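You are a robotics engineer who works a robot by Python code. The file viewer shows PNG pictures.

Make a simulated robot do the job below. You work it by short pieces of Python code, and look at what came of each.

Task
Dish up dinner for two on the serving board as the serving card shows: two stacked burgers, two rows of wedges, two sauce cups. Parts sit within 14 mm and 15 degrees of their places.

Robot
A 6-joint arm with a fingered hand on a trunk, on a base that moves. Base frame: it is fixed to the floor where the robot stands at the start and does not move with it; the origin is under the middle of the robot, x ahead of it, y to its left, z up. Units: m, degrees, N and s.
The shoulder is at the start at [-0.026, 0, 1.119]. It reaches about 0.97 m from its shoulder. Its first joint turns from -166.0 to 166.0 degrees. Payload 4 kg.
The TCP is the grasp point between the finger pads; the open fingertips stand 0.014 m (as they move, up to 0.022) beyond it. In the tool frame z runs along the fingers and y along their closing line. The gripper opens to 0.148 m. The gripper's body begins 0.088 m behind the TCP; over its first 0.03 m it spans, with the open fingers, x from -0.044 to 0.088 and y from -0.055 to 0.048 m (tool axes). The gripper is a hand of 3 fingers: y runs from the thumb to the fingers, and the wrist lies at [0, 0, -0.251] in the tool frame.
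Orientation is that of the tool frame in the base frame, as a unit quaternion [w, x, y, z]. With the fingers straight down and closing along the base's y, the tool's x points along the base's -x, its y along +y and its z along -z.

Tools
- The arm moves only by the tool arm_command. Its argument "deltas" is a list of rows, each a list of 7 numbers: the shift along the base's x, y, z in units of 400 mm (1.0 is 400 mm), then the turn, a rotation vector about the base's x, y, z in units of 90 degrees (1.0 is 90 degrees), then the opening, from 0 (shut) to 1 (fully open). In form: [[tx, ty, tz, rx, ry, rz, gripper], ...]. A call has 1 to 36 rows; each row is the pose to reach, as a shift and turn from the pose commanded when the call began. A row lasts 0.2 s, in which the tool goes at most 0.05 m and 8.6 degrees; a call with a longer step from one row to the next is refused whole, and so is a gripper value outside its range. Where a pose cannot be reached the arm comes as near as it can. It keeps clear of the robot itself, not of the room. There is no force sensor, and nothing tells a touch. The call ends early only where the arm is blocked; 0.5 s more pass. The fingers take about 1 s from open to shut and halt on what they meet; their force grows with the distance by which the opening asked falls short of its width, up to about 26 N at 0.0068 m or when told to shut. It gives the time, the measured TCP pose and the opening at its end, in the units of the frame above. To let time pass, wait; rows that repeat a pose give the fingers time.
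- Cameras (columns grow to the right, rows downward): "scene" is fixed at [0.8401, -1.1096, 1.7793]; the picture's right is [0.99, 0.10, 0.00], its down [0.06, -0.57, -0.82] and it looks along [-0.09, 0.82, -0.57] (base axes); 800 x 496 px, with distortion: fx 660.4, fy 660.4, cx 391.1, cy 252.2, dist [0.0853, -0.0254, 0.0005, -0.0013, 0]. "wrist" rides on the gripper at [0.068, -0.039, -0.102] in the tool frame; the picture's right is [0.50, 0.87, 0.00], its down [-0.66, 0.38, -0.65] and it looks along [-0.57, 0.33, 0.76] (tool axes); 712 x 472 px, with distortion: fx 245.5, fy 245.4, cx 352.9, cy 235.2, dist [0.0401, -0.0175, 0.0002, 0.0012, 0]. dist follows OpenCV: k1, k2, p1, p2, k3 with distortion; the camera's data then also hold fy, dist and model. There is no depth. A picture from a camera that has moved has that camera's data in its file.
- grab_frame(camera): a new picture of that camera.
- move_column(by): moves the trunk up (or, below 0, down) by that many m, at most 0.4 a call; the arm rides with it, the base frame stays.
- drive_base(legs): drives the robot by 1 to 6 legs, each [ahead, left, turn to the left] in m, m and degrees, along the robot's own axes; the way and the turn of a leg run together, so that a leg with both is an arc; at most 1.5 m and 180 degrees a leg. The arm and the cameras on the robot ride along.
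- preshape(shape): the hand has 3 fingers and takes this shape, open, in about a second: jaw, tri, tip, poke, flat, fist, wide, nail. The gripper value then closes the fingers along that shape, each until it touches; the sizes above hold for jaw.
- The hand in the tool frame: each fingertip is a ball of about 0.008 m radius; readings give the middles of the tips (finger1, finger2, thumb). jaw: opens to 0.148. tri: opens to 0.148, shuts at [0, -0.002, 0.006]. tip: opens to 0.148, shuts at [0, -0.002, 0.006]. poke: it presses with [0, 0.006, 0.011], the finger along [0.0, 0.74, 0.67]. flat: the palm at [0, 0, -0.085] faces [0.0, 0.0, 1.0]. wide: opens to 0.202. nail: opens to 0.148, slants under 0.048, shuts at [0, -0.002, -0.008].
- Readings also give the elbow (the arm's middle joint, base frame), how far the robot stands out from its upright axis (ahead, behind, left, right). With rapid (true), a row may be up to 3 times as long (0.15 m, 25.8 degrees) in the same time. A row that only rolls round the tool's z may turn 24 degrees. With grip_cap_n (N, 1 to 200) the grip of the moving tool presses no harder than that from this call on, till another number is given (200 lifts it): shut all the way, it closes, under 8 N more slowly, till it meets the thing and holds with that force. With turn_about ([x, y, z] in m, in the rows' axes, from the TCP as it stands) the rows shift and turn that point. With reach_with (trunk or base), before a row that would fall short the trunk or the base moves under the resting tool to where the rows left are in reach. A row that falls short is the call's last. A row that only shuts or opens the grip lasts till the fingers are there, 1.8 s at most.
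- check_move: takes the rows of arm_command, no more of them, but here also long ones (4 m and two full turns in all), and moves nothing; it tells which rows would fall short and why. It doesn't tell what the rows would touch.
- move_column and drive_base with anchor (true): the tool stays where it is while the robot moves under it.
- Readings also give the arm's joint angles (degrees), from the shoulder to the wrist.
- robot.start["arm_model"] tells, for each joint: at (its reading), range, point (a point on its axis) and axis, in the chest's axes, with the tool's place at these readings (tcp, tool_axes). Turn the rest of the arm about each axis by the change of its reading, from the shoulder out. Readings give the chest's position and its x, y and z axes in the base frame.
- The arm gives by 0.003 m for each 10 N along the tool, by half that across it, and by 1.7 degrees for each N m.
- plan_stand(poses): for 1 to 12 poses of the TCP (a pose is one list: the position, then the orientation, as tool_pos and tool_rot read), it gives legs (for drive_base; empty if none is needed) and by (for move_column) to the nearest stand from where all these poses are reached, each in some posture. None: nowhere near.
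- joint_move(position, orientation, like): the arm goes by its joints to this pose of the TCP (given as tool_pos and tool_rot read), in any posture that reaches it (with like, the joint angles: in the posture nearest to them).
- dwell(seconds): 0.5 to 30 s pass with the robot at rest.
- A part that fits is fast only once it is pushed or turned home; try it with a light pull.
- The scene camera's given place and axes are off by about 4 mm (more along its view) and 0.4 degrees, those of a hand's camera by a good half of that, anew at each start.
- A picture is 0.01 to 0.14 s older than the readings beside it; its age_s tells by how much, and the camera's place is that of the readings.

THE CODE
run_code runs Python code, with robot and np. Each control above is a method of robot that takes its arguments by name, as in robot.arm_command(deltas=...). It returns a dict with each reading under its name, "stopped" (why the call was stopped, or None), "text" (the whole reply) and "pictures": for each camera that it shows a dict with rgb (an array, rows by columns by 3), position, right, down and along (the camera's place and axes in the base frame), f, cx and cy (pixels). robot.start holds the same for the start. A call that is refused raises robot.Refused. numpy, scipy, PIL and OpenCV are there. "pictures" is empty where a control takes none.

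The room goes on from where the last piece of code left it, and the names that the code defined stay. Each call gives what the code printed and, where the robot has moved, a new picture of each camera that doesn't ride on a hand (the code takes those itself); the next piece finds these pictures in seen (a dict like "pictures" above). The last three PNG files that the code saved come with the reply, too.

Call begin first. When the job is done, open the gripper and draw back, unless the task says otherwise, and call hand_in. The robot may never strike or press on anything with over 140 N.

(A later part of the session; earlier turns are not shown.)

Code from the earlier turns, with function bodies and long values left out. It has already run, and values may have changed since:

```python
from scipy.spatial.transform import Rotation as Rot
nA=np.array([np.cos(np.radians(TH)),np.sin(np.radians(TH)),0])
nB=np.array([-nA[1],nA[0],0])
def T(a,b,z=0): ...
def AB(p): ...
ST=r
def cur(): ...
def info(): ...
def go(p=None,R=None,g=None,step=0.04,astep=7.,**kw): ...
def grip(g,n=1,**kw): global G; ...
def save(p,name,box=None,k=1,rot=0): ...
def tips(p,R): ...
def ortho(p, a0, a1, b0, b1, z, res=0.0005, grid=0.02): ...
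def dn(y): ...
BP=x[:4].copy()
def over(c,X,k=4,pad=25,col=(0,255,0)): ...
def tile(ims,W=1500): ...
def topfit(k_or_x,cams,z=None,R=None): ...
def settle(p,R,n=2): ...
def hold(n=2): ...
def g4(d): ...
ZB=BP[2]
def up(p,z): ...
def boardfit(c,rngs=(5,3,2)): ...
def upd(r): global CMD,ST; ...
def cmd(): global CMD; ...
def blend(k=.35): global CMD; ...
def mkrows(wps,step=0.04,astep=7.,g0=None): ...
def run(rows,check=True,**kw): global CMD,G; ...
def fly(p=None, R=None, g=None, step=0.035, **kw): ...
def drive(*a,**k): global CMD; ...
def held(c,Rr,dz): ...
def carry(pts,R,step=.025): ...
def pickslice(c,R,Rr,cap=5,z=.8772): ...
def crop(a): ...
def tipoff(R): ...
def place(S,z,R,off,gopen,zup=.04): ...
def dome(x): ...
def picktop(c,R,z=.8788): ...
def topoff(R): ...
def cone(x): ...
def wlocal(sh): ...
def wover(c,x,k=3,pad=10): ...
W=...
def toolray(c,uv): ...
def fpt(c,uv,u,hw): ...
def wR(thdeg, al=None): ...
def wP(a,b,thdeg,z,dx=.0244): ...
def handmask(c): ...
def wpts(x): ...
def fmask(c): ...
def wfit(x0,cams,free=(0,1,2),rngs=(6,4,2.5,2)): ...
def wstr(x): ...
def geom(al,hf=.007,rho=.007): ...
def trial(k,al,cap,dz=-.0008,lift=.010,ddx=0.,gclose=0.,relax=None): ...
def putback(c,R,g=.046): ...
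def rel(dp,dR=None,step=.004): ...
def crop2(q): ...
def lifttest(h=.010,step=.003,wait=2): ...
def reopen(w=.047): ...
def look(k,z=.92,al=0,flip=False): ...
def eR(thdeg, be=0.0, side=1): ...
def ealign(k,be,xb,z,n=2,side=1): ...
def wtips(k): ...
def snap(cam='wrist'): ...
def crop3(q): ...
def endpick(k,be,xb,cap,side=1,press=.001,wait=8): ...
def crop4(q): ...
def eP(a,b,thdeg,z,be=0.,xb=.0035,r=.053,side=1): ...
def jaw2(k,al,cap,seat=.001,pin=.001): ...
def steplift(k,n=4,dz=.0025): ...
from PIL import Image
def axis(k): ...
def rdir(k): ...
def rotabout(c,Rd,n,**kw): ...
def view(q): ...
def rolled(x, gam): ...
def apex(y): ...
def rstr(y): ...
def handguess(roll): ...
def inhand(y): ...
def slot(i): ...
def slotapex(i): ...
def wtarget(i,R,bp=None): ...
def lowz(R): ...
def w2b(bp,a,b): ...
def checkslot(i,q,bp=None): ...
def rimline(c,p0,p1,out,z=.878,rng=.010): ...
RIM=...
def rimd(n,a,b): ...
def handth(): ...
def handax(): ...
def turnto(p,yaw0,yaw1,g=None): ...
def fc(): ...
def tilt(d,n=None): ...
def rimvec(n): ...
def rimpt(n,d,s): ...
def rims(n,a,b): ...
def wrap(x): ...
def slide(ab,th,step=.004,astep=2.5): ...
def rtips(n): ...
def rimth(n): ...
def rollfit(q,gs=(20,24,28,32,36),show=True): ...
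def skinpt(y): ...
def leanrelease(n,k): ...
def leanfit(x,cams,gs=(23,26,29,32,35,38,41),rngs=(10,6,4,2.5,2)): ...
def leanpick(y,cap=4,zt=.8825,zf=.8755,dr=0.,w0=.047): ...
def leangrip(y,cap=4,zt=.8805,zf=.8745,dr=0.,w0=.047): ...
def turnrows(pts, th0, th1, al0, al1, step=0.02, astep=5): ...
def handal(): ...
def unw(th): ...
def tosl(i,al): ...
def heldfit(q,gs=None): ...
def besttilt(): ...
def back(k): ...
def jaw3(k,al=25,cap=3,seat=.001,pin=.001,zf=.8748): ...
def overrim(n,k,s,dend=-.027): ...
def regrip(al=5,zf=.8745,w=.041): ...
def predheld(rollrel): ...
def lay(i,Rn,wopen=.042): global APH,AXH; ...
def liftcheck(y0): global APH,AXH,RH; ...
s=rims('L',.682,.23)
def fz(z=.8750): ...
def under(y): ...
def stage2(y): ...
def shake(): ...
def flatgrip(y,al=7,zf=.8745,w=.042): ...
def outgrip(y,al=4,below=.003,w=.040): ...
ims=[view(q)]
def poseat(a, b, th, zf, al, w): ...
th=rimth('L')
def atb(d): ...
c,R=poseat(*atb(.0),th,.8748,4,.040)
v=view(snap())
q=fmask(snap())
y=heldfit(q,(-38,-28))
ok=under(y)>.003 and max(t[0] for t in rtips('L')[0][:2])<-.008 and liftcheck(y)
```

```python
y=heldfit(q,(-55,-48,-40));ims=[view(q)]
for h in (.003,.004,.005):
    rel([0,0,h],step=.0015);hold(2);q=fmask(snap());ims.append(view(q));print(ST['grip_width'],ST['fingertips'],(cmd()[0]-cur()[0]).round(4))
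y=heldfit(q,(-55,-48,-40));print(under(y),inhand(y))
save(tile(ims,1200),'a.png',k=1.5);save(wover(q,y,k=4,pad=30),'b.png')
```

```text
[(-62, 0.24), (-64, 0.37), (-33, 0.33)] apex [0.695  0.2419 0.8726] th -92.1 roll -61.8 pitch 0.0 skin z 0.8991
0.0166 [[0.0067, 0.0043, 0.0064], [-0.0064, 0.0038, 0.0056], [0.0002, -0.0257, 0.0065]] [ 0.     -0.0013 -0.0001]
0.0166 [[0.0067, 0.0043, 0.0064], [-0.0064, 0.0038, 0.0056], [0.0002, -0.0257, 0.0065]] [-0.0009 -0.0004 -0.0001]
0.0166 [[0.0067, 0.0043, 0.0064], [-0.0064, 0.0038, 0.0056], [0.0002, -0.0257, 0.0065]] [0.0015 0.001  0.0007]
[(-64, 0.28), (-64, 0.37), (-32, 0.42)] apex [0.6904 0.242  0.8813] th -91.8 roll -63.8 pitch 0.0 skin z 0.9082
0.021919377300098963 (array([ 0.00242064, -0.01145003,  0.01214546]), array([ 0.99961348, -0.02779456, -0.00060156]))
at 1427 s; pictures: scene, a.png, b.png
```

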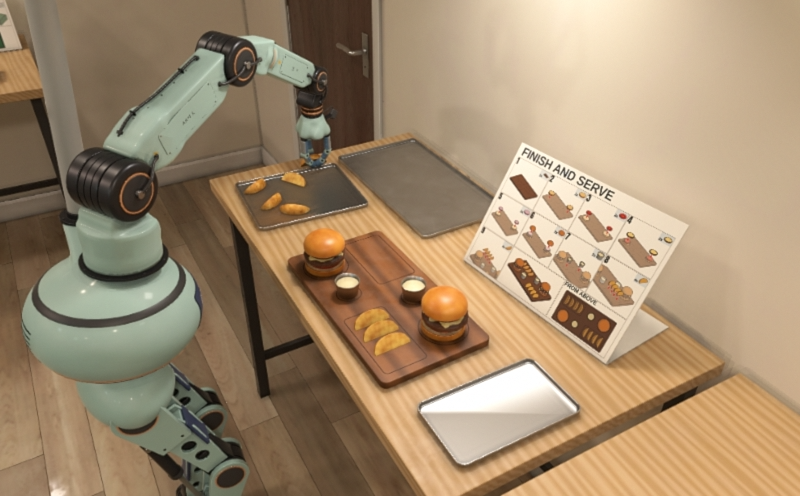

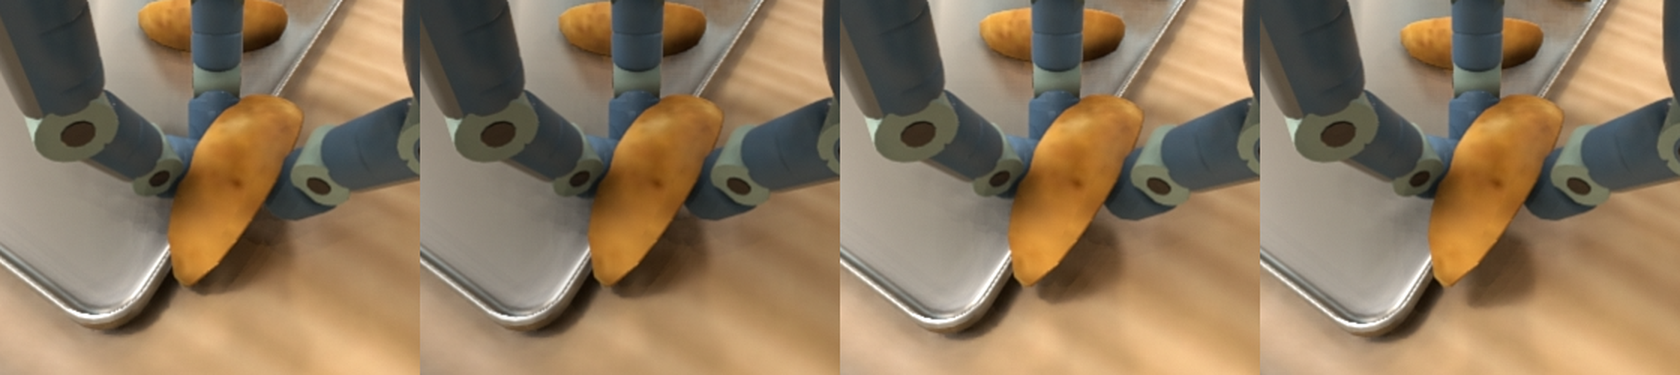

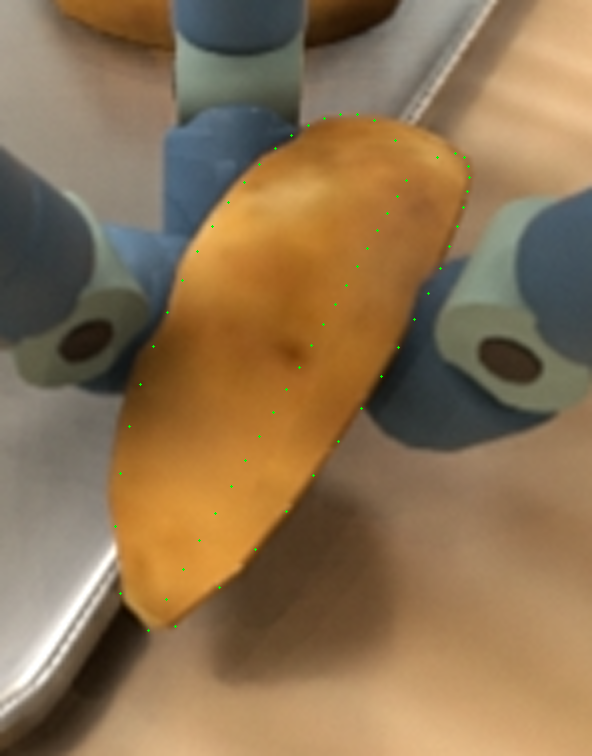

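```python
APH,AXH=inhand(y);RH=np.degrees(y[8])-handal();print(RH)
Rn=tosl(3,20)
c=wtarget(3,Rn);c[2]=lowz(Rn)+.002
fly(up(c,c[2]+.03),Rn,step=.008);q1=fmask(snap());y,e=wfit(predheld(RH),[q1],free=(0,1,2,3,8),rngs=(4,3,2));print(rstr(y),e,inhand(y));bp=boardfit(q1)
Image.fromarray(q1['rgb'][::-1,::-1]).resize((1424,944),Image.LANCZOS).save('w.png')
```

```text
-67.80037846467218
0.0162 [[0.0067, 0.0043, 0.0064], [-0.0061, 0.0029, 0.0059], [0.0, -0.0248, 0.0057]]
apex [ 0.523  -0.5939  0.9185] th -266.6 roll -48.4 pitch 0.0 skin z 0.9409 0.22162562289486215 (array([ 0.00234869, -0.01170752,  0.01080741]), array([ 0.99951504, -0.0294881 ,  0.01000729]))
board shift mm [0.4 0.4] deg -0.07 62 0.21
at 1446 s; pictures: scene, w.png
```

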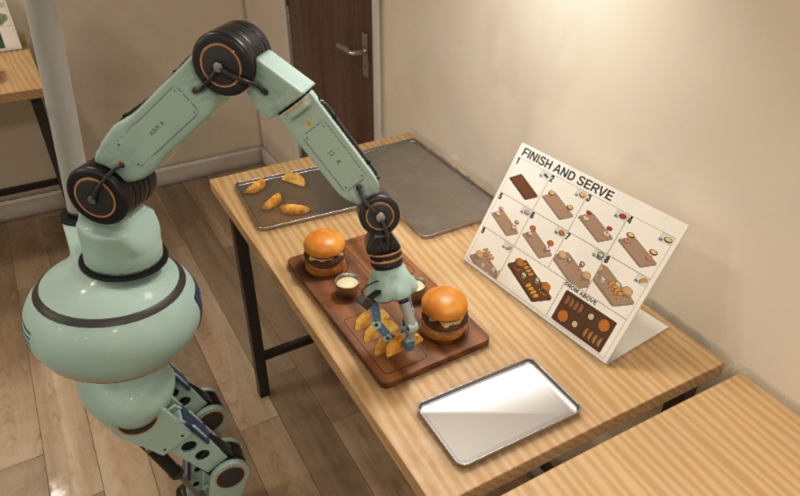

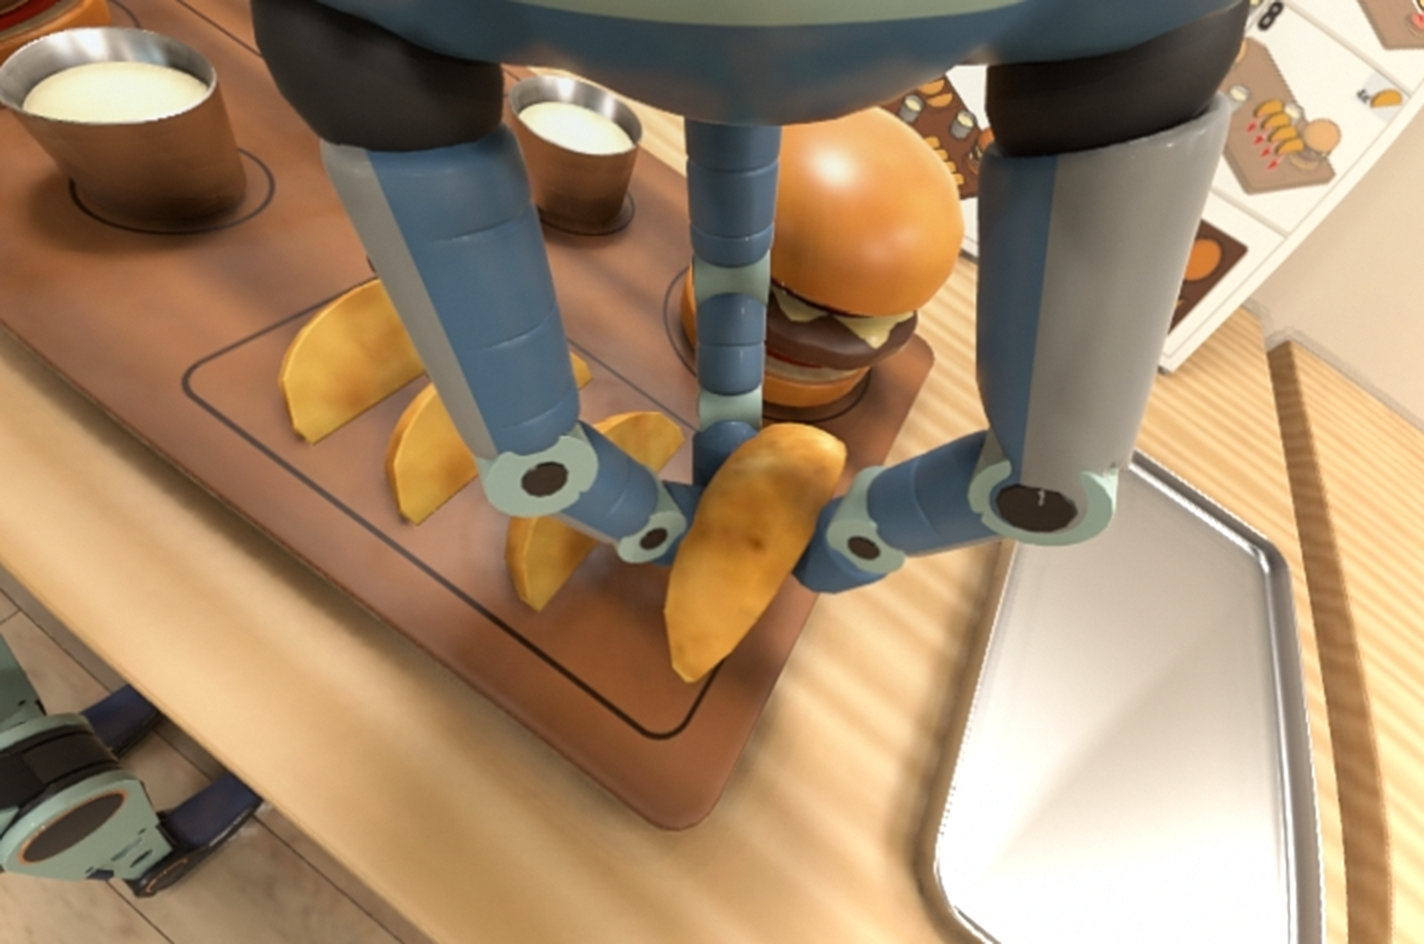

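```python
Rn=Rot.from_euler('z',-1.6,degrees=True)*Rn
c=wtarget(3,Rn,bp);c[2]=lowz(Rn)+.0015;rd=np.cos(BP[3]+np.pi/2)*nA+np.sin(BP[3]+np.pi/2)*nB;c+=rd*.001
fly(up(c,c[2]+.007),Rn,step=.005);c=c+np.clip(up(c,c[2]+.007)-cur()[0],-.0015,.0015);go(c,Rn,step=.002);hold(2);ims=[view(snap())];print(AB(tips(*cur())).round(4).tolist())
for w_,sh in ((.024,0),(.032,0),(.040,.002),(.046,.005)):
    dz=((w_/2+.008)/2-.004)*np.sin(np.radians(20))
    go(c+[0,0,dz]+rd*sh,Rn,g=g4(w_),step=.001);hold(3);ims.append(view(snap()));print(AB(tips(*cur())).round(4).tolist())
save(tile(ims,900),'a.png',k=1.8)
```

```text
[[0.518, -0.5772, 0.8869], [0.5308, -0.5783, 0.8879], [0.5248, -0.6043, 0.8975]]
[[0.5089, -0.5715, 0.8892], [0.5436, -0.5708, 0.8883], [0.5257, -0.5995, 0.8992]]
[[0.5053, -0.5694, 0.889], [0.5468, -0.5702, 0.889], [0.5265, -0.6034, 0.9009]]
[[0.5003, -0.566, 0.8878], [0.5477, -0.5662, 0.8874], [0.5245, -0.6056, 0.9017]]
[[0.4999, -0.5618, 0.8875], [0.5527, -0.5613, 0.8888], [0.5253, -0.6053, 0.9038]]
at 1456 s; pictures: scene, a.png
```

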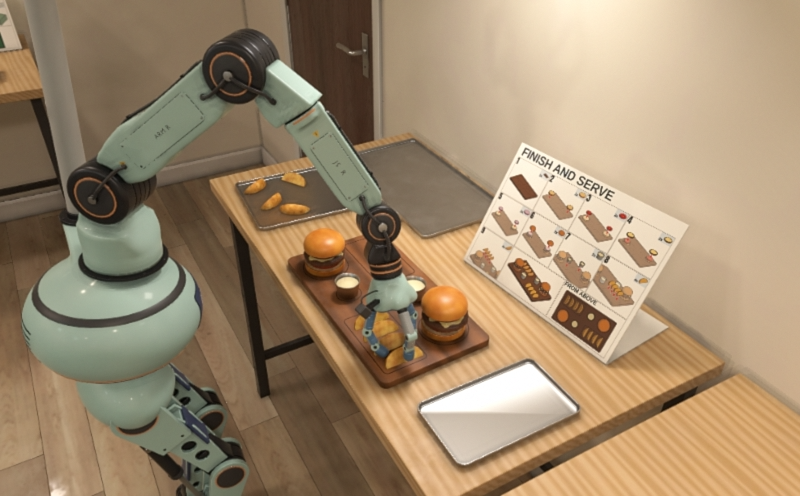

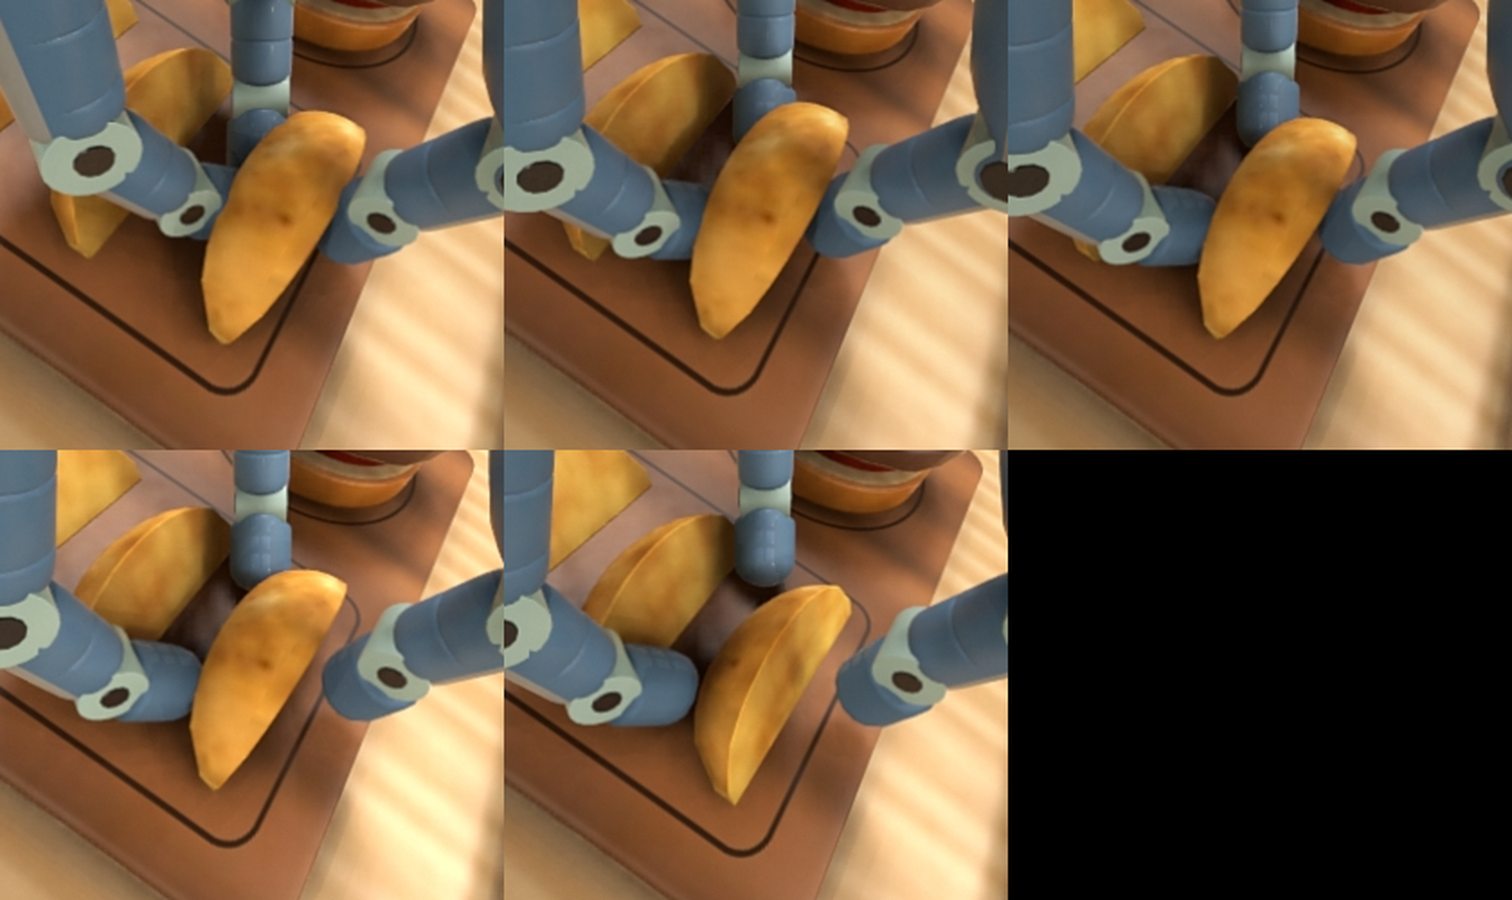

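```python
rel([0,0,.04],step=.007);hold(2);q=snap();x=checkslot(3,q)
fly(T(.515,-.53,1.0),dn(2),step=.02);q=snap();bp=boardfit(q)
for i in range(4): checkslot(i,q,bp)
save(ortho(q,.44,.62,-.64,-.40,ZB,res=.0003),'a.png')
```

```text
slot 3 err uv mm [1.6 2.4] deg -2.5 res 0.2
board shift mm [ 0.5 -1.4] deg -0.11 106 0.2
slot 0 err uv mm [1.3 1. ] deg 0.8 res 0.22
slot 1 err uv mm [-0.9 -0. ] deg 0.2 res 0.2
slot 2 err uv mm [0.3 0.7] deg 0.9 res 0.15
slot 3 err uv mm [1.  3.1] deg -2.6 res 0.2
at 1460 s; pictures: scene, a.png
```

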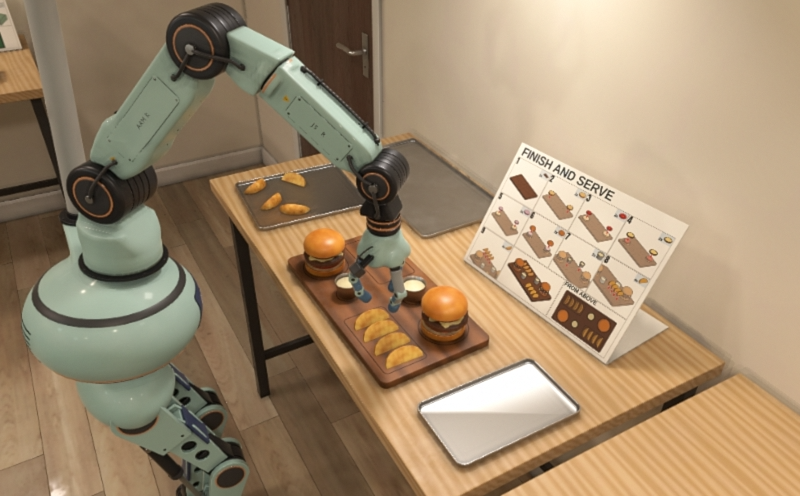

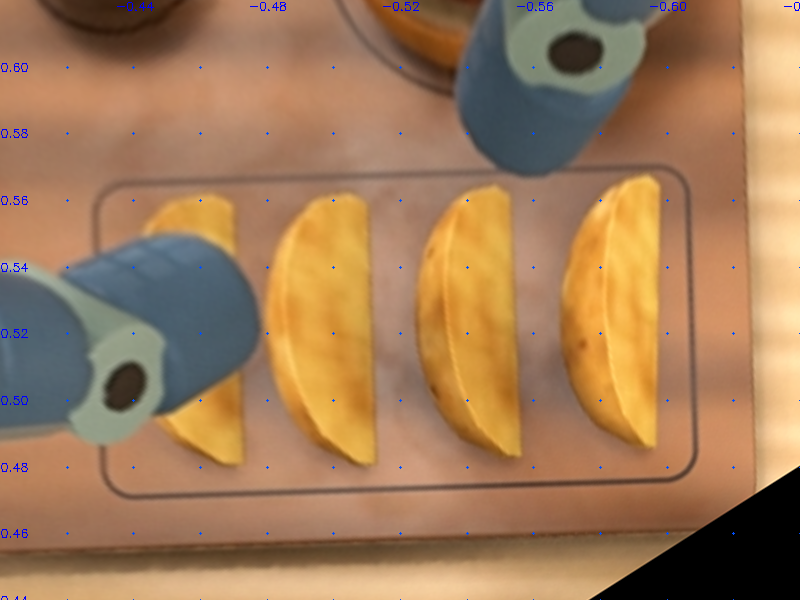

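```python
back(7);q=look(7);jaw3(7);ims=[view(snap())]
tilt(7);fz();ims.append(view(snap()));print(wtips(7).tolist(),ST['grip_width']);print(info())
slide((.60,.030),handth()+10);ims.append(view(snap()));print(rtips('L'))
s=rims('L',.685,.23)
slide(rimpt('L',-.17,s),rimth('L'));ims.append(view(snap()));print(rtips('L'))
save(tile(ims,1200),'b.png',k=1.5)
```

```text
Traceback (most recent call last):
  File "code145", line 1, in <module>
    back(7);q=look(7);jaw3(7);ims=[view(snap())]
    ~~~~^^^
  File "code123", line 6, in back
    run(turnrows([wP(W[k][0],W[k][1],th1,.96,.02)],th0,th1,al,0,step=.035,astep=7))
    ~~~^^^^^^^^^^^^^^^^^^^^^^^^^^^^^^^^^^^^^^^^^^^^^^^^^^^^^^^^^^^^^^^^^^^^^^^^^^^^
  File "code25", line 33, in run
    if c.get('would fall short'): raise RuntimeError(c['text'])
                                  ^^^^^^^^^^^^^^^^^^^^^^^^^^^^^
RuntimeError: would fall short: row 26, 27, 28, 29, 30 (row 26: joint 6 at its end (1 is at the shoulder); short by 0.001 m and 73.0 degrees; another posture of the arm reaches the last pose; with reach_with the robot looks for a place from which the rows are in reach)
fingertips at the last pose, as now bent (base frame): [[0.453, 0.32, 0.954], [0.401, 0.315, 0.954], [0.422, 0.364, 0.954]]
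at 1464 s; pictures: scene
```

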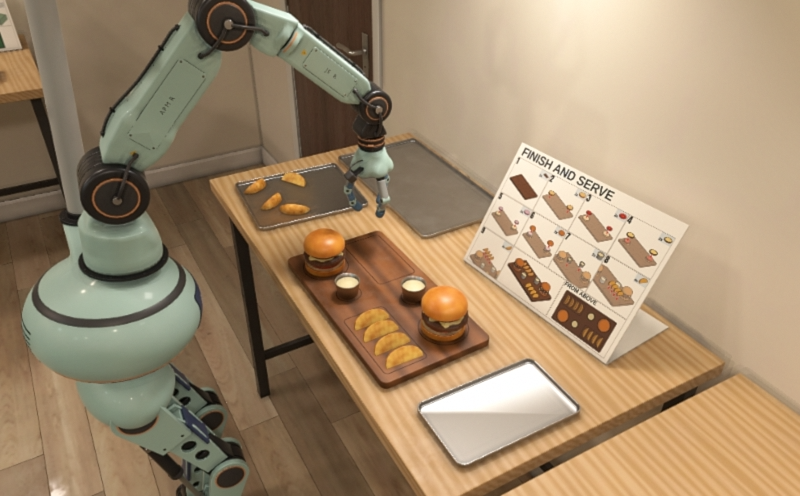

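```python
info();print(handth(),handal(),np.degrees(W[7][2]),W[7]);print([(j['range']) for j in robot.start['arm_model']['joints']] if 'joints' in robot.start['arm_model'] else robot.start['arm_model'])
```

```text
t 1463.7 tcpAB [ 0.6594 -0.1994  0.9796] rot [-0.2 -0.1  1.9] w 0.0455 J [4.6, 29.3, 0.0, 97.2, 0.4, 47.7, -96.8] base [ 0.15  -0.158] -0.3
-268.0318132769356 5.0135520347167915e-17 -117.33634600689295 [ 0.54864328  0.05375484 -2.04790557  0.869       0.0389      0.0297
  0.87266463  0.962     ]
{'at': [23.92, 2.06, 0.0, 102.44, 3.46, 68.25, -115.0], 'range': [[-164.0, 164.0], [-84.0, 118.0], [0.0, 0.0], [2.0, 147.0], [-164.0, 164.0], [-115.0, 115.0], [-172.0, 172.0]], 'point': [[0.03, 0.0, -0.1675], [0.03, 0.0, 0.0], [0.0337, -0.0016, 0.1122], [0.077, -0.0209, 0.3728], [0.1836, -0.0681, 0.3819], [0.3916, -0.1604, 0.3231], [0.4013, -0.1604, 0.2538]], 'axis': [[0.0, 0.0, -1.0], [0.4054, 0.9141, 0.0], [0.0, 0.0, 0.0], [0.4054, 0.9141, 0.0], [0.885, -0.3925, -0.2503], [0.4185, 0.9063, 0.0585], [0.1386, -0.0001, -0.9904]], 'slides': [False, False, False, False, False, False, False], 'tcp': [0.4263, -0.1604, 0.0748], 'tool_axes': [[-0.9904, 0.0, -0.1386], [0.0, 1.0, -0.0001], [0.1386, -0.0001, -0.9904]]}
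at 1464 s; pictures: none, as the robot has not moved
```

```python
_run=run
def run(rows,**kw):
    while rows:
        R0=cmd()[1];n=0
        while n<min(36,len(rows)) and np.degrees((rows[n][1]*R0.inv()).magnitude())<150: n+=1
        r=_run(rows[:max(n,1)],**kw);rows=rows[max(n,1):]
    return r
back(7);q=look(7);jaw3(7);ims=[view(snap())]
tilt(7);fz();ims.append(view(snap()));print(wtips(7).tolist(),ST['grip_width']);print(info())
slide((.60,.030),handth()+10);ims.append(view(snap()));print(rtips('L'))
s=rims('L',.685,.23)
slide(rimpt('L',-.17,s),rimth('L'));ims.append(view(snap()));print(rtips('L'))
save(tile(ims,1200),'b.png',k=1.5)
```

```text
wedge 7 [0.5567 0.0529] th -122.7 z 0.8690 [] 0.2
[[0.0444, 0.0239, 0.8729], [0.0452, -0.0219, 0.8727], [0.0082, 0.0006, 0.8901]]
0.0163 [[0.0066, 0.0035, 0.0055], [-0.0072, 0.0034, 0.004], [0.0003, -0.0234, 0.0059]]
[[0.0337, 0.0064, 0.8769], [0.0352, -0.0073, 0.8752], [0.0099, 0.0008, 0.8873]] 0.0164
[[0.0322, 0.0064, 0.8781], [0.0333, -0.006, 0.8775], [0.0098, 0.0009, 0.8914]] 0.016
t 1485.6 tcpAB [0.5394 0.025  0.884 ] rot [-27.3 -17.5 151.5] w 0.016 J [-11.6, 30.1, 0.0, 135.4, 122.6, 25.7, 13.1] base [ 0.15  -0.158] -0.3
None
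([[-0.2106, -0.6028, 0.8771], [-0.2068, -0.5905, 0.8761], [-0.187, -0.6047, 0.8901]], 0.0166)
([[-0.1717, -0.6757, 0.8776], [-0.1708, -0.6638, 0.8767], [-0.1474, -0.6707, 0.8907]], 0.0166)
at 1495 s; pictures: scene, b.png
```

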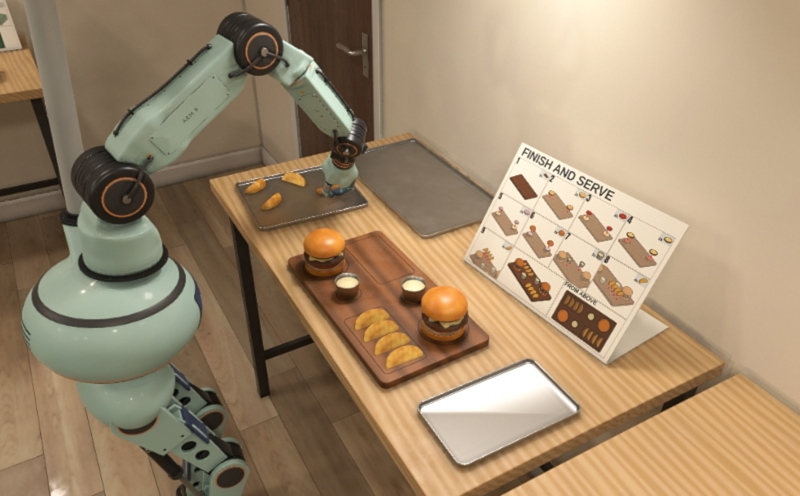

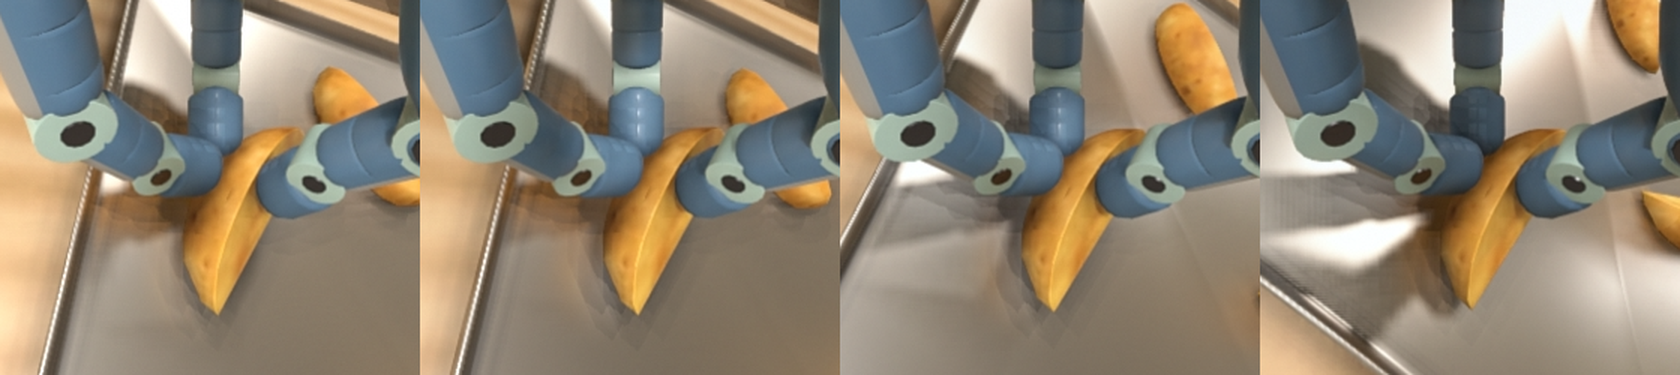

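```python
y,q=overrim('L',7,s,dend=-.0255)
r=rimline(q,(.56,.24),(.635,.236),(0,1),z=.877);print('rim here',(r[1]-.685*np.cos(r[0]))/np.sin(r[0]),(RIM['L'][1]-.685*np.cos(RIM['L'][0]))/np.sin(RIM['L'][0]))
```

```text
([[-0.0488, -0.678, 0.878], [-0.048, -0.6661, 0.877], [-0.0246, -0.6729, 0.891]], 0.0162)
([[-0.0449, -0.6782, 0.8771], [-0.0451, -0.6651, 0.8762], [-0.0298, -0.6717, 0.8952]], 0.0159)
([[-0.0244, -0.6771, 0.8772], [-0.0254, -0.6651, 0.8765], [-0.0088, -0.6715, 0.896]], 0.0163)
[(23, np.float64(0.75)), (26, np.float64(0.6)), (29, np.float64(0.43)), (32, np.float64(0.31)), (35, np.float64(0.3)), (38, np.float64(0.38)), (41, np.float64(0.31))]
apex [0.6864 0.2464 0.8862] th -94.9 roll 35.0 pitch 0.0 skin z 0.8690 0.013069914520174142
n 25 out deg 86.8 d 0.2743 med 0.21
rim here 0.236494699608625 0.23343160725836573
at 1516 s; pictures: scene, a.png, b.png
```

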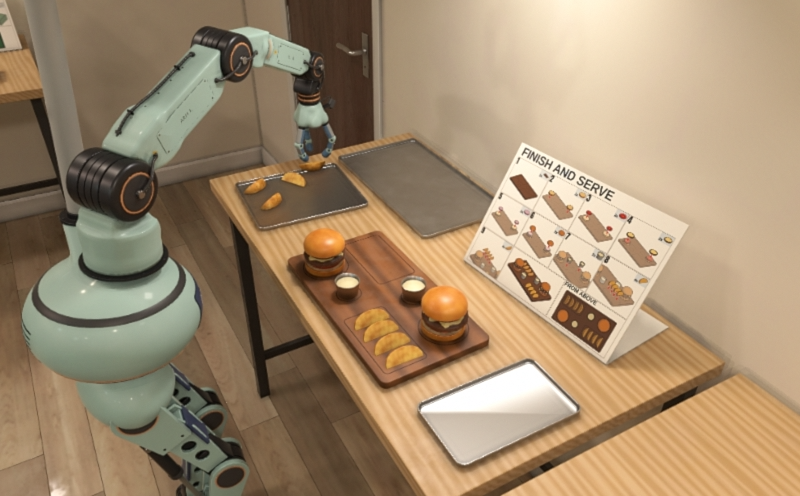

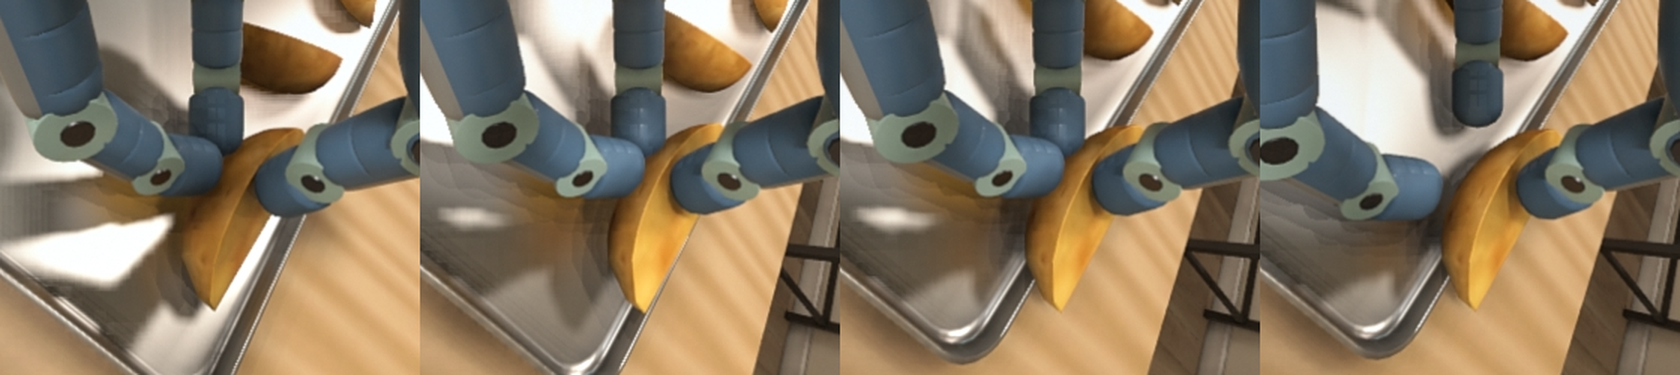

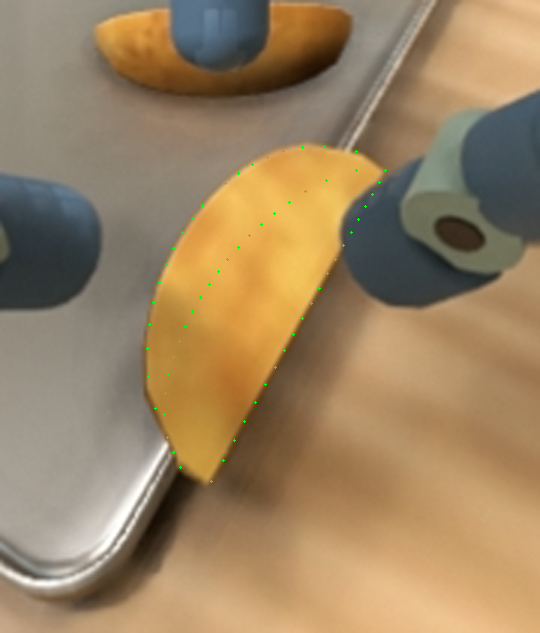

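```python
def rock(y):
    y=y.copy();y[2]=np.radians(rimth('L')-360);dr=rimd('L',*apex(y)[:2])-.0142;print('dr',dr)
    ims=leangrip(y,zt=.8805,zf=.8748,w0=.047,dr=dr);hold(2)
    q=fmask(snap());y=heldfit(q,(-20,-5,10));print('under',under(y),'apex rimd',rimd('L',*apex(y)[:2]));save(tile(ims,1200),'a.png',k=1.5);save(wover(q,y,k=3,pad=30),'b.png');return y
y=rock(y)
```

```text
dr -0.0011311422924006435
[[0.7114, 0.2111, 0.8742], [0.655, 0.2145, 0.8742], [0.6862, 0.2595, 0.8818]]
0.0372 [[0.0225, 0.0128, 0.0051], [-0.0212, 0.0124, 0.0052], [-0.0001, -0.0247, 0.0049]] [[0.707, 0.2143, 0.8764], [0.6634, 0.2173, 0.8762], [0.6866, 0.2526, 0.8822]]
[(12, 0.18), (22, 0.22), (19, 0.18)] apex [0.6863 0.2476 0.8826] th -94.1 roll 11.7 pitch 0.0 skin z 0.8765
under 0.00021163146841418623 apex rimd 0.014250406003213978
at 1526 s; pictures: scene, a.png, b.png
```

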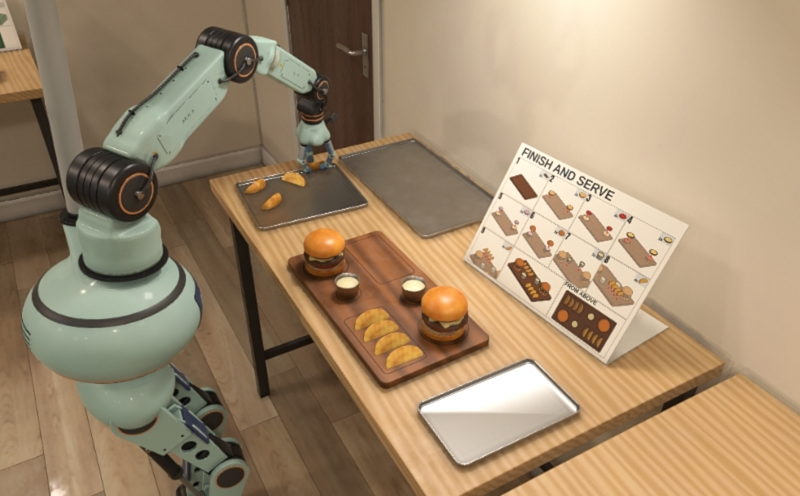

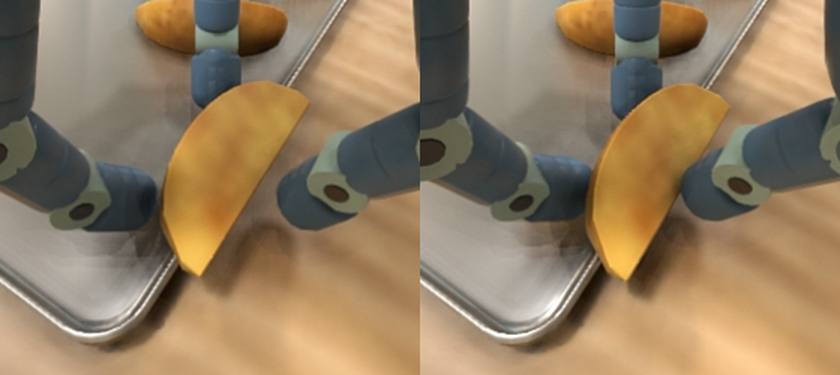

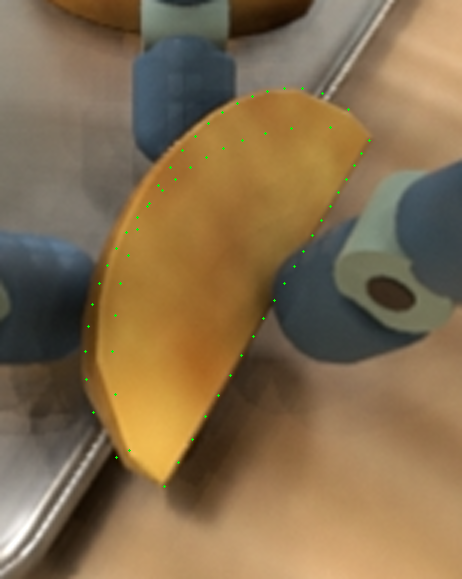

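```python
def level(y,tgt=.0170):
    for it in range(3):
        d=tgt-rimd('L',*apex(y)[:2]);g=np.degrees(y[8])
        if abs(d)<.001 and g<4: break
        rel(rimvec('L')*np.clip(d-(.001 if g>8 else 0),-.003,.005)+[0,0,.002 if g>4 else 0],step=.001);hold(2)
        q=fmask(snap());y=heldfit(q,(g-5,g-15));print('rimd',rimd('L',*apex(y)[:2]),'under',under(y),rtips('L'))
    save(wover(q,y,k=3,pad=30),'b.png');return y
y=level(y)
```

```text
[(15, 0.19), (15, 0.17)] apex [0.6873 0.2505 0.8848] th -93.3 roll 15.4 pitch 0.0 skin z 0.8768
rimd 0.017174412027510966 under -0.0029251165480272956 ([[-0.0139, -0.6934, 0.8803], [-0.0146, -0.6506, 0.8792], [0.0228, -0.6723, 0.8839]], 0.0356)
[(-8, 0.31), (-8, 0.28)] apex [0.6884 0.2508 0.8751] th -91.8 roll -7.9 pitch 0.0 skin z 0.8792
rimd 0.01756361609950785 under -0.0015674745969578296 ([[-0.0144, -0.6906, 0.8807], [-0.014, -0.6548, 0.8807], [0.0163, -0.6713, 0.8842]], 0.0293)
at 1529 s; pictures: scene, b.png
```

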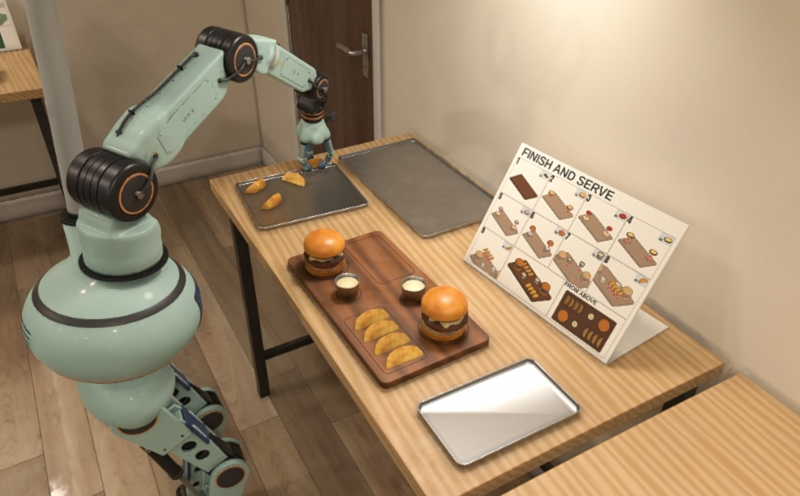

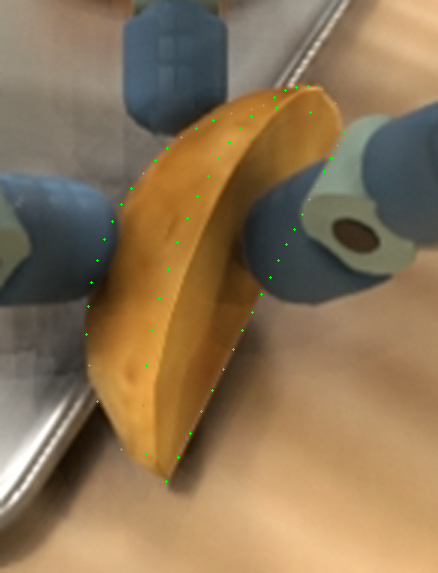

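```python
def reseat(al=8,zf=.8745,w=.041,dc=-.0035):
    s=rims('L',*AB(tips(*cur())[2])[:2])
    grip(g4(w),n=4);ims=[view(snap())]
    c,R=poseat(*rimpt('L',dc,s),rimth('L'),zf,al,w);go(c,R,step=.002,astep=2);hold(2);fz(zf);print(rtips('L'))
    q=fmask(snap());ims.append(view(q));y=heldfit(q,(-35,-15,0,20));print('rimd',rimd('L',*apex(y)[:2]),'under',under(y));save(tile(ims),'a.png',k=2);save(wover(q,y,k=3,pad=30),'b.png');return y
y=reseat()
```

```text
([[-0.0167, -0.6956, 0.8743], [-0.0167, -0.6473, 0.8747], [0.024, -0.672, 0.8806]], 0.041)
[(-33, 0.55), (-33, 0.56), (-33, 0.57), (48, 0.48)] apex [0.6895 0.2517 0.8795] th -93.2 roll 47.8 pitch 0.0 skin z 0.8573
rimd 0.01854578043893329 under -0.017248336768811323
at 1532 s; pictures: scene, a.png, b.png
```

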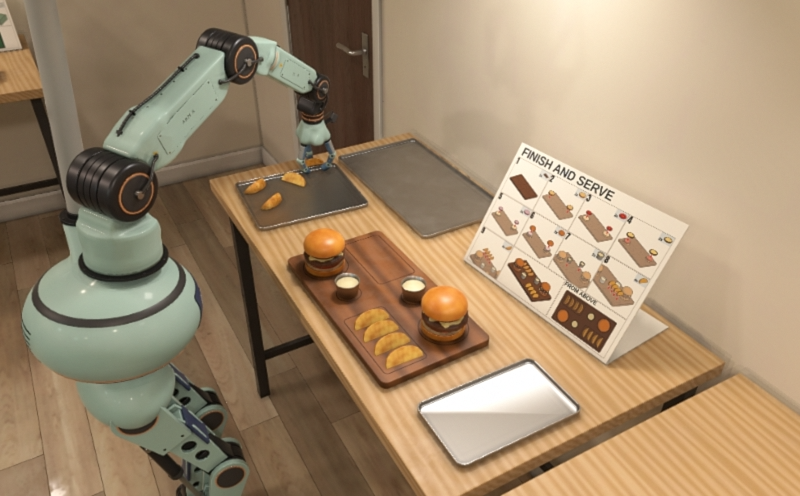

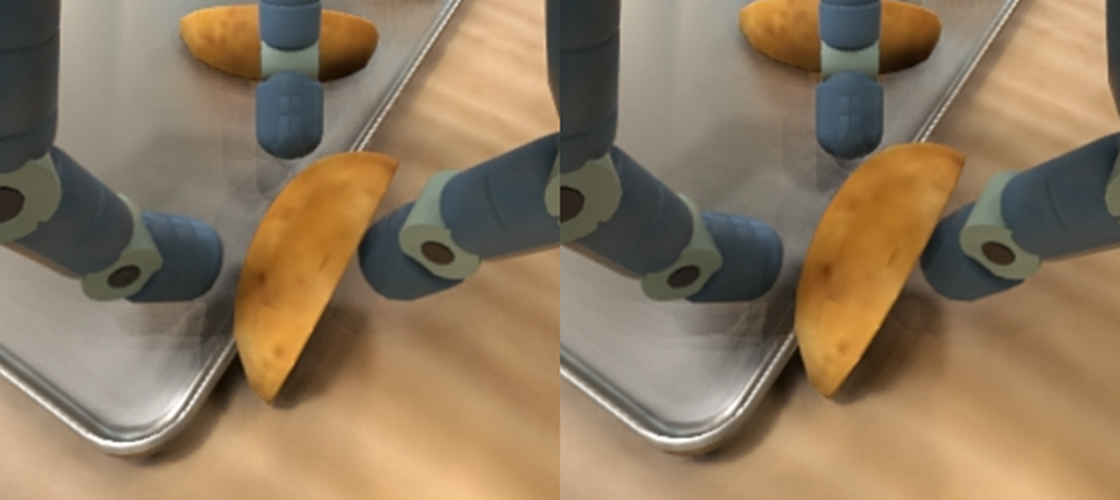

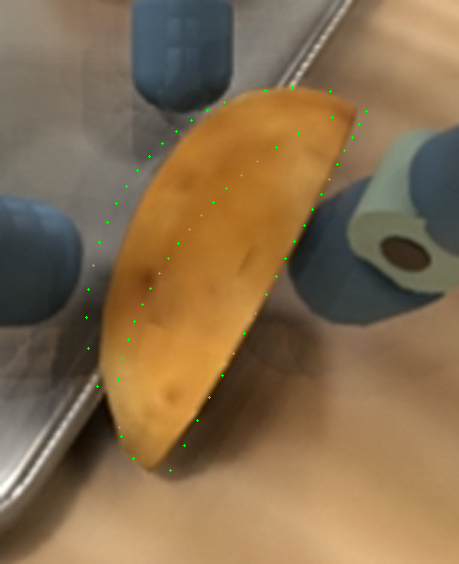

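```python
s=rims('L',*AB(tips(*cur())[2])[:2])
c,R=poseat(*rimpt('L',-.002,s),rimth('L'),.8748,14,.041);go(c,R,step=.002,astep=2);hold(2);print(rtips('L'));ims=[view(snap())]
c,R=poseat(*rimpt('L',-.0035,s),rimth('L'),.8748,14,.035);go(c,R,g=g4(.035),step=.0005);hold(3);print(rtips('L'))
q=fmask(snap());ims.append(view(q));y=heldfit(q,(-35,-20,-10));print('rimd',rimd('L',*apex(y)[:2]),'under',under(y));save(tile(ims),'a.png',k=2);save(wover(q,y,k=3,pad=30),'b.png')
```

```text
([[-0.0155, -0.6974, 0.8748], [-0.0157, -0.6491, 0.8754], [0.0243, -0.6737, 0.8853]], 0.041)
([[-0.0152, -0.6912, 0.877], [-0.0155, -0.6506, 0.877], [0.0203, -0.671, 0.8849]], 0.0351)
[(-21, 0.35), (-21, 0.37), (-21, 0.36)] apex [0.6873 0.2514 0.8723] th -91.6 roll -21.2 pitch 0.0 skin z 0.8831
rimd 0.01810015426121142 under 0.006134692920971685
at 1536 s; pictures: scene, a.png, b.png
```

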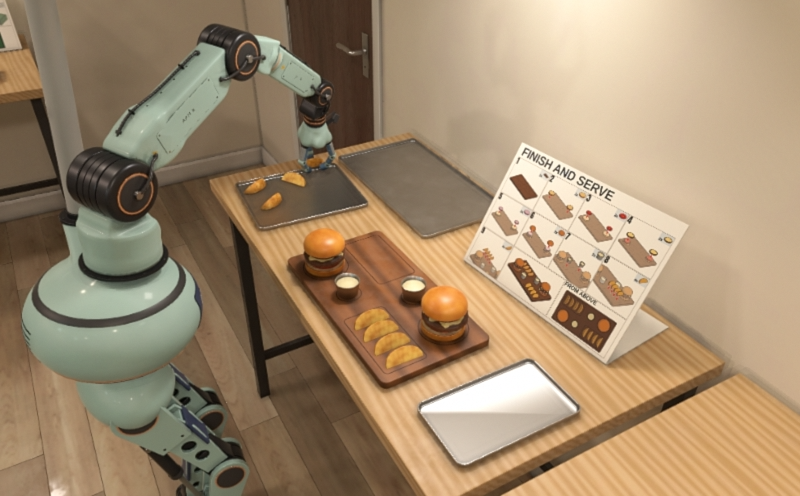

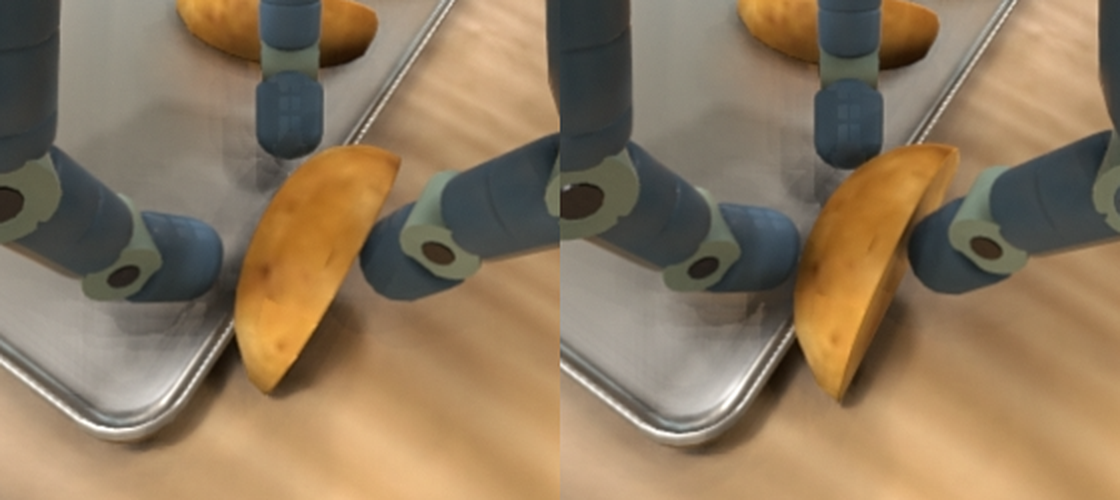

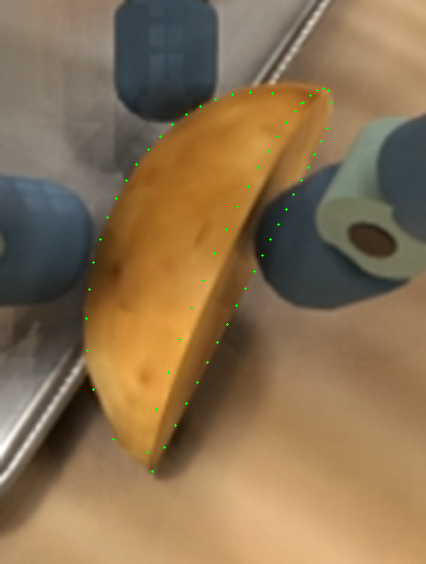

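```python
fz(.8750);grip(0,n=1,grip_cap_n=4);hold(8);print(ST['grip_width'],ST['fingertips'],rtips('L'))
q=fmask(snap());y=heldfit(q,(-25,-15));print('under',under(y));save(wover(q,y,k=3,pad=30),'b.png')
ok=under(y)>.003 and liftcheck(y);print(ok)
```

```text
0.0308 [[0.0186, 0.0108, 0.0052], [-0.0184, 0.0121, 0.0054], [0.0002, -0.0236, 0.0061]] ([[-0.0135, -0.69, 0.8752], [-0.0148, -0.653, 0.8747], [0.0201, -0.6716, 0.8825]], 0.0308)
[(-33, 0.39), (-23, 0.35)] apex [0.688  0.2513 0.8708] th -92.1 roll -23.4 pitch 0.0 skin z 0.8827
under 0.007766591782610077
0.0301 [[0.0186, 0.0108, 0.0052], [-0.0184, 0.0121, 0.0054], [0.0002, -0.0236, 0.0061]]
0.0306 [[0.0186, 0.0108, 0.0052], [-0.0183, 0.0104, 0.0053], [0.0002, -0.0236, 0.0061]]
[(-23, 0.23), (-23, 0.25)] apex [0.6874 0.2506 0.8815] th -92.9 roll -23.2 pitch 0.0 skin z 0.8934
[  0.9 -18.7  17. ] [  1.  -18.7  17.2] [ 1.    -0.006  0.002] -37.20312887821784
True
at 1545 s; pictures: scene, b.png, c.png
```

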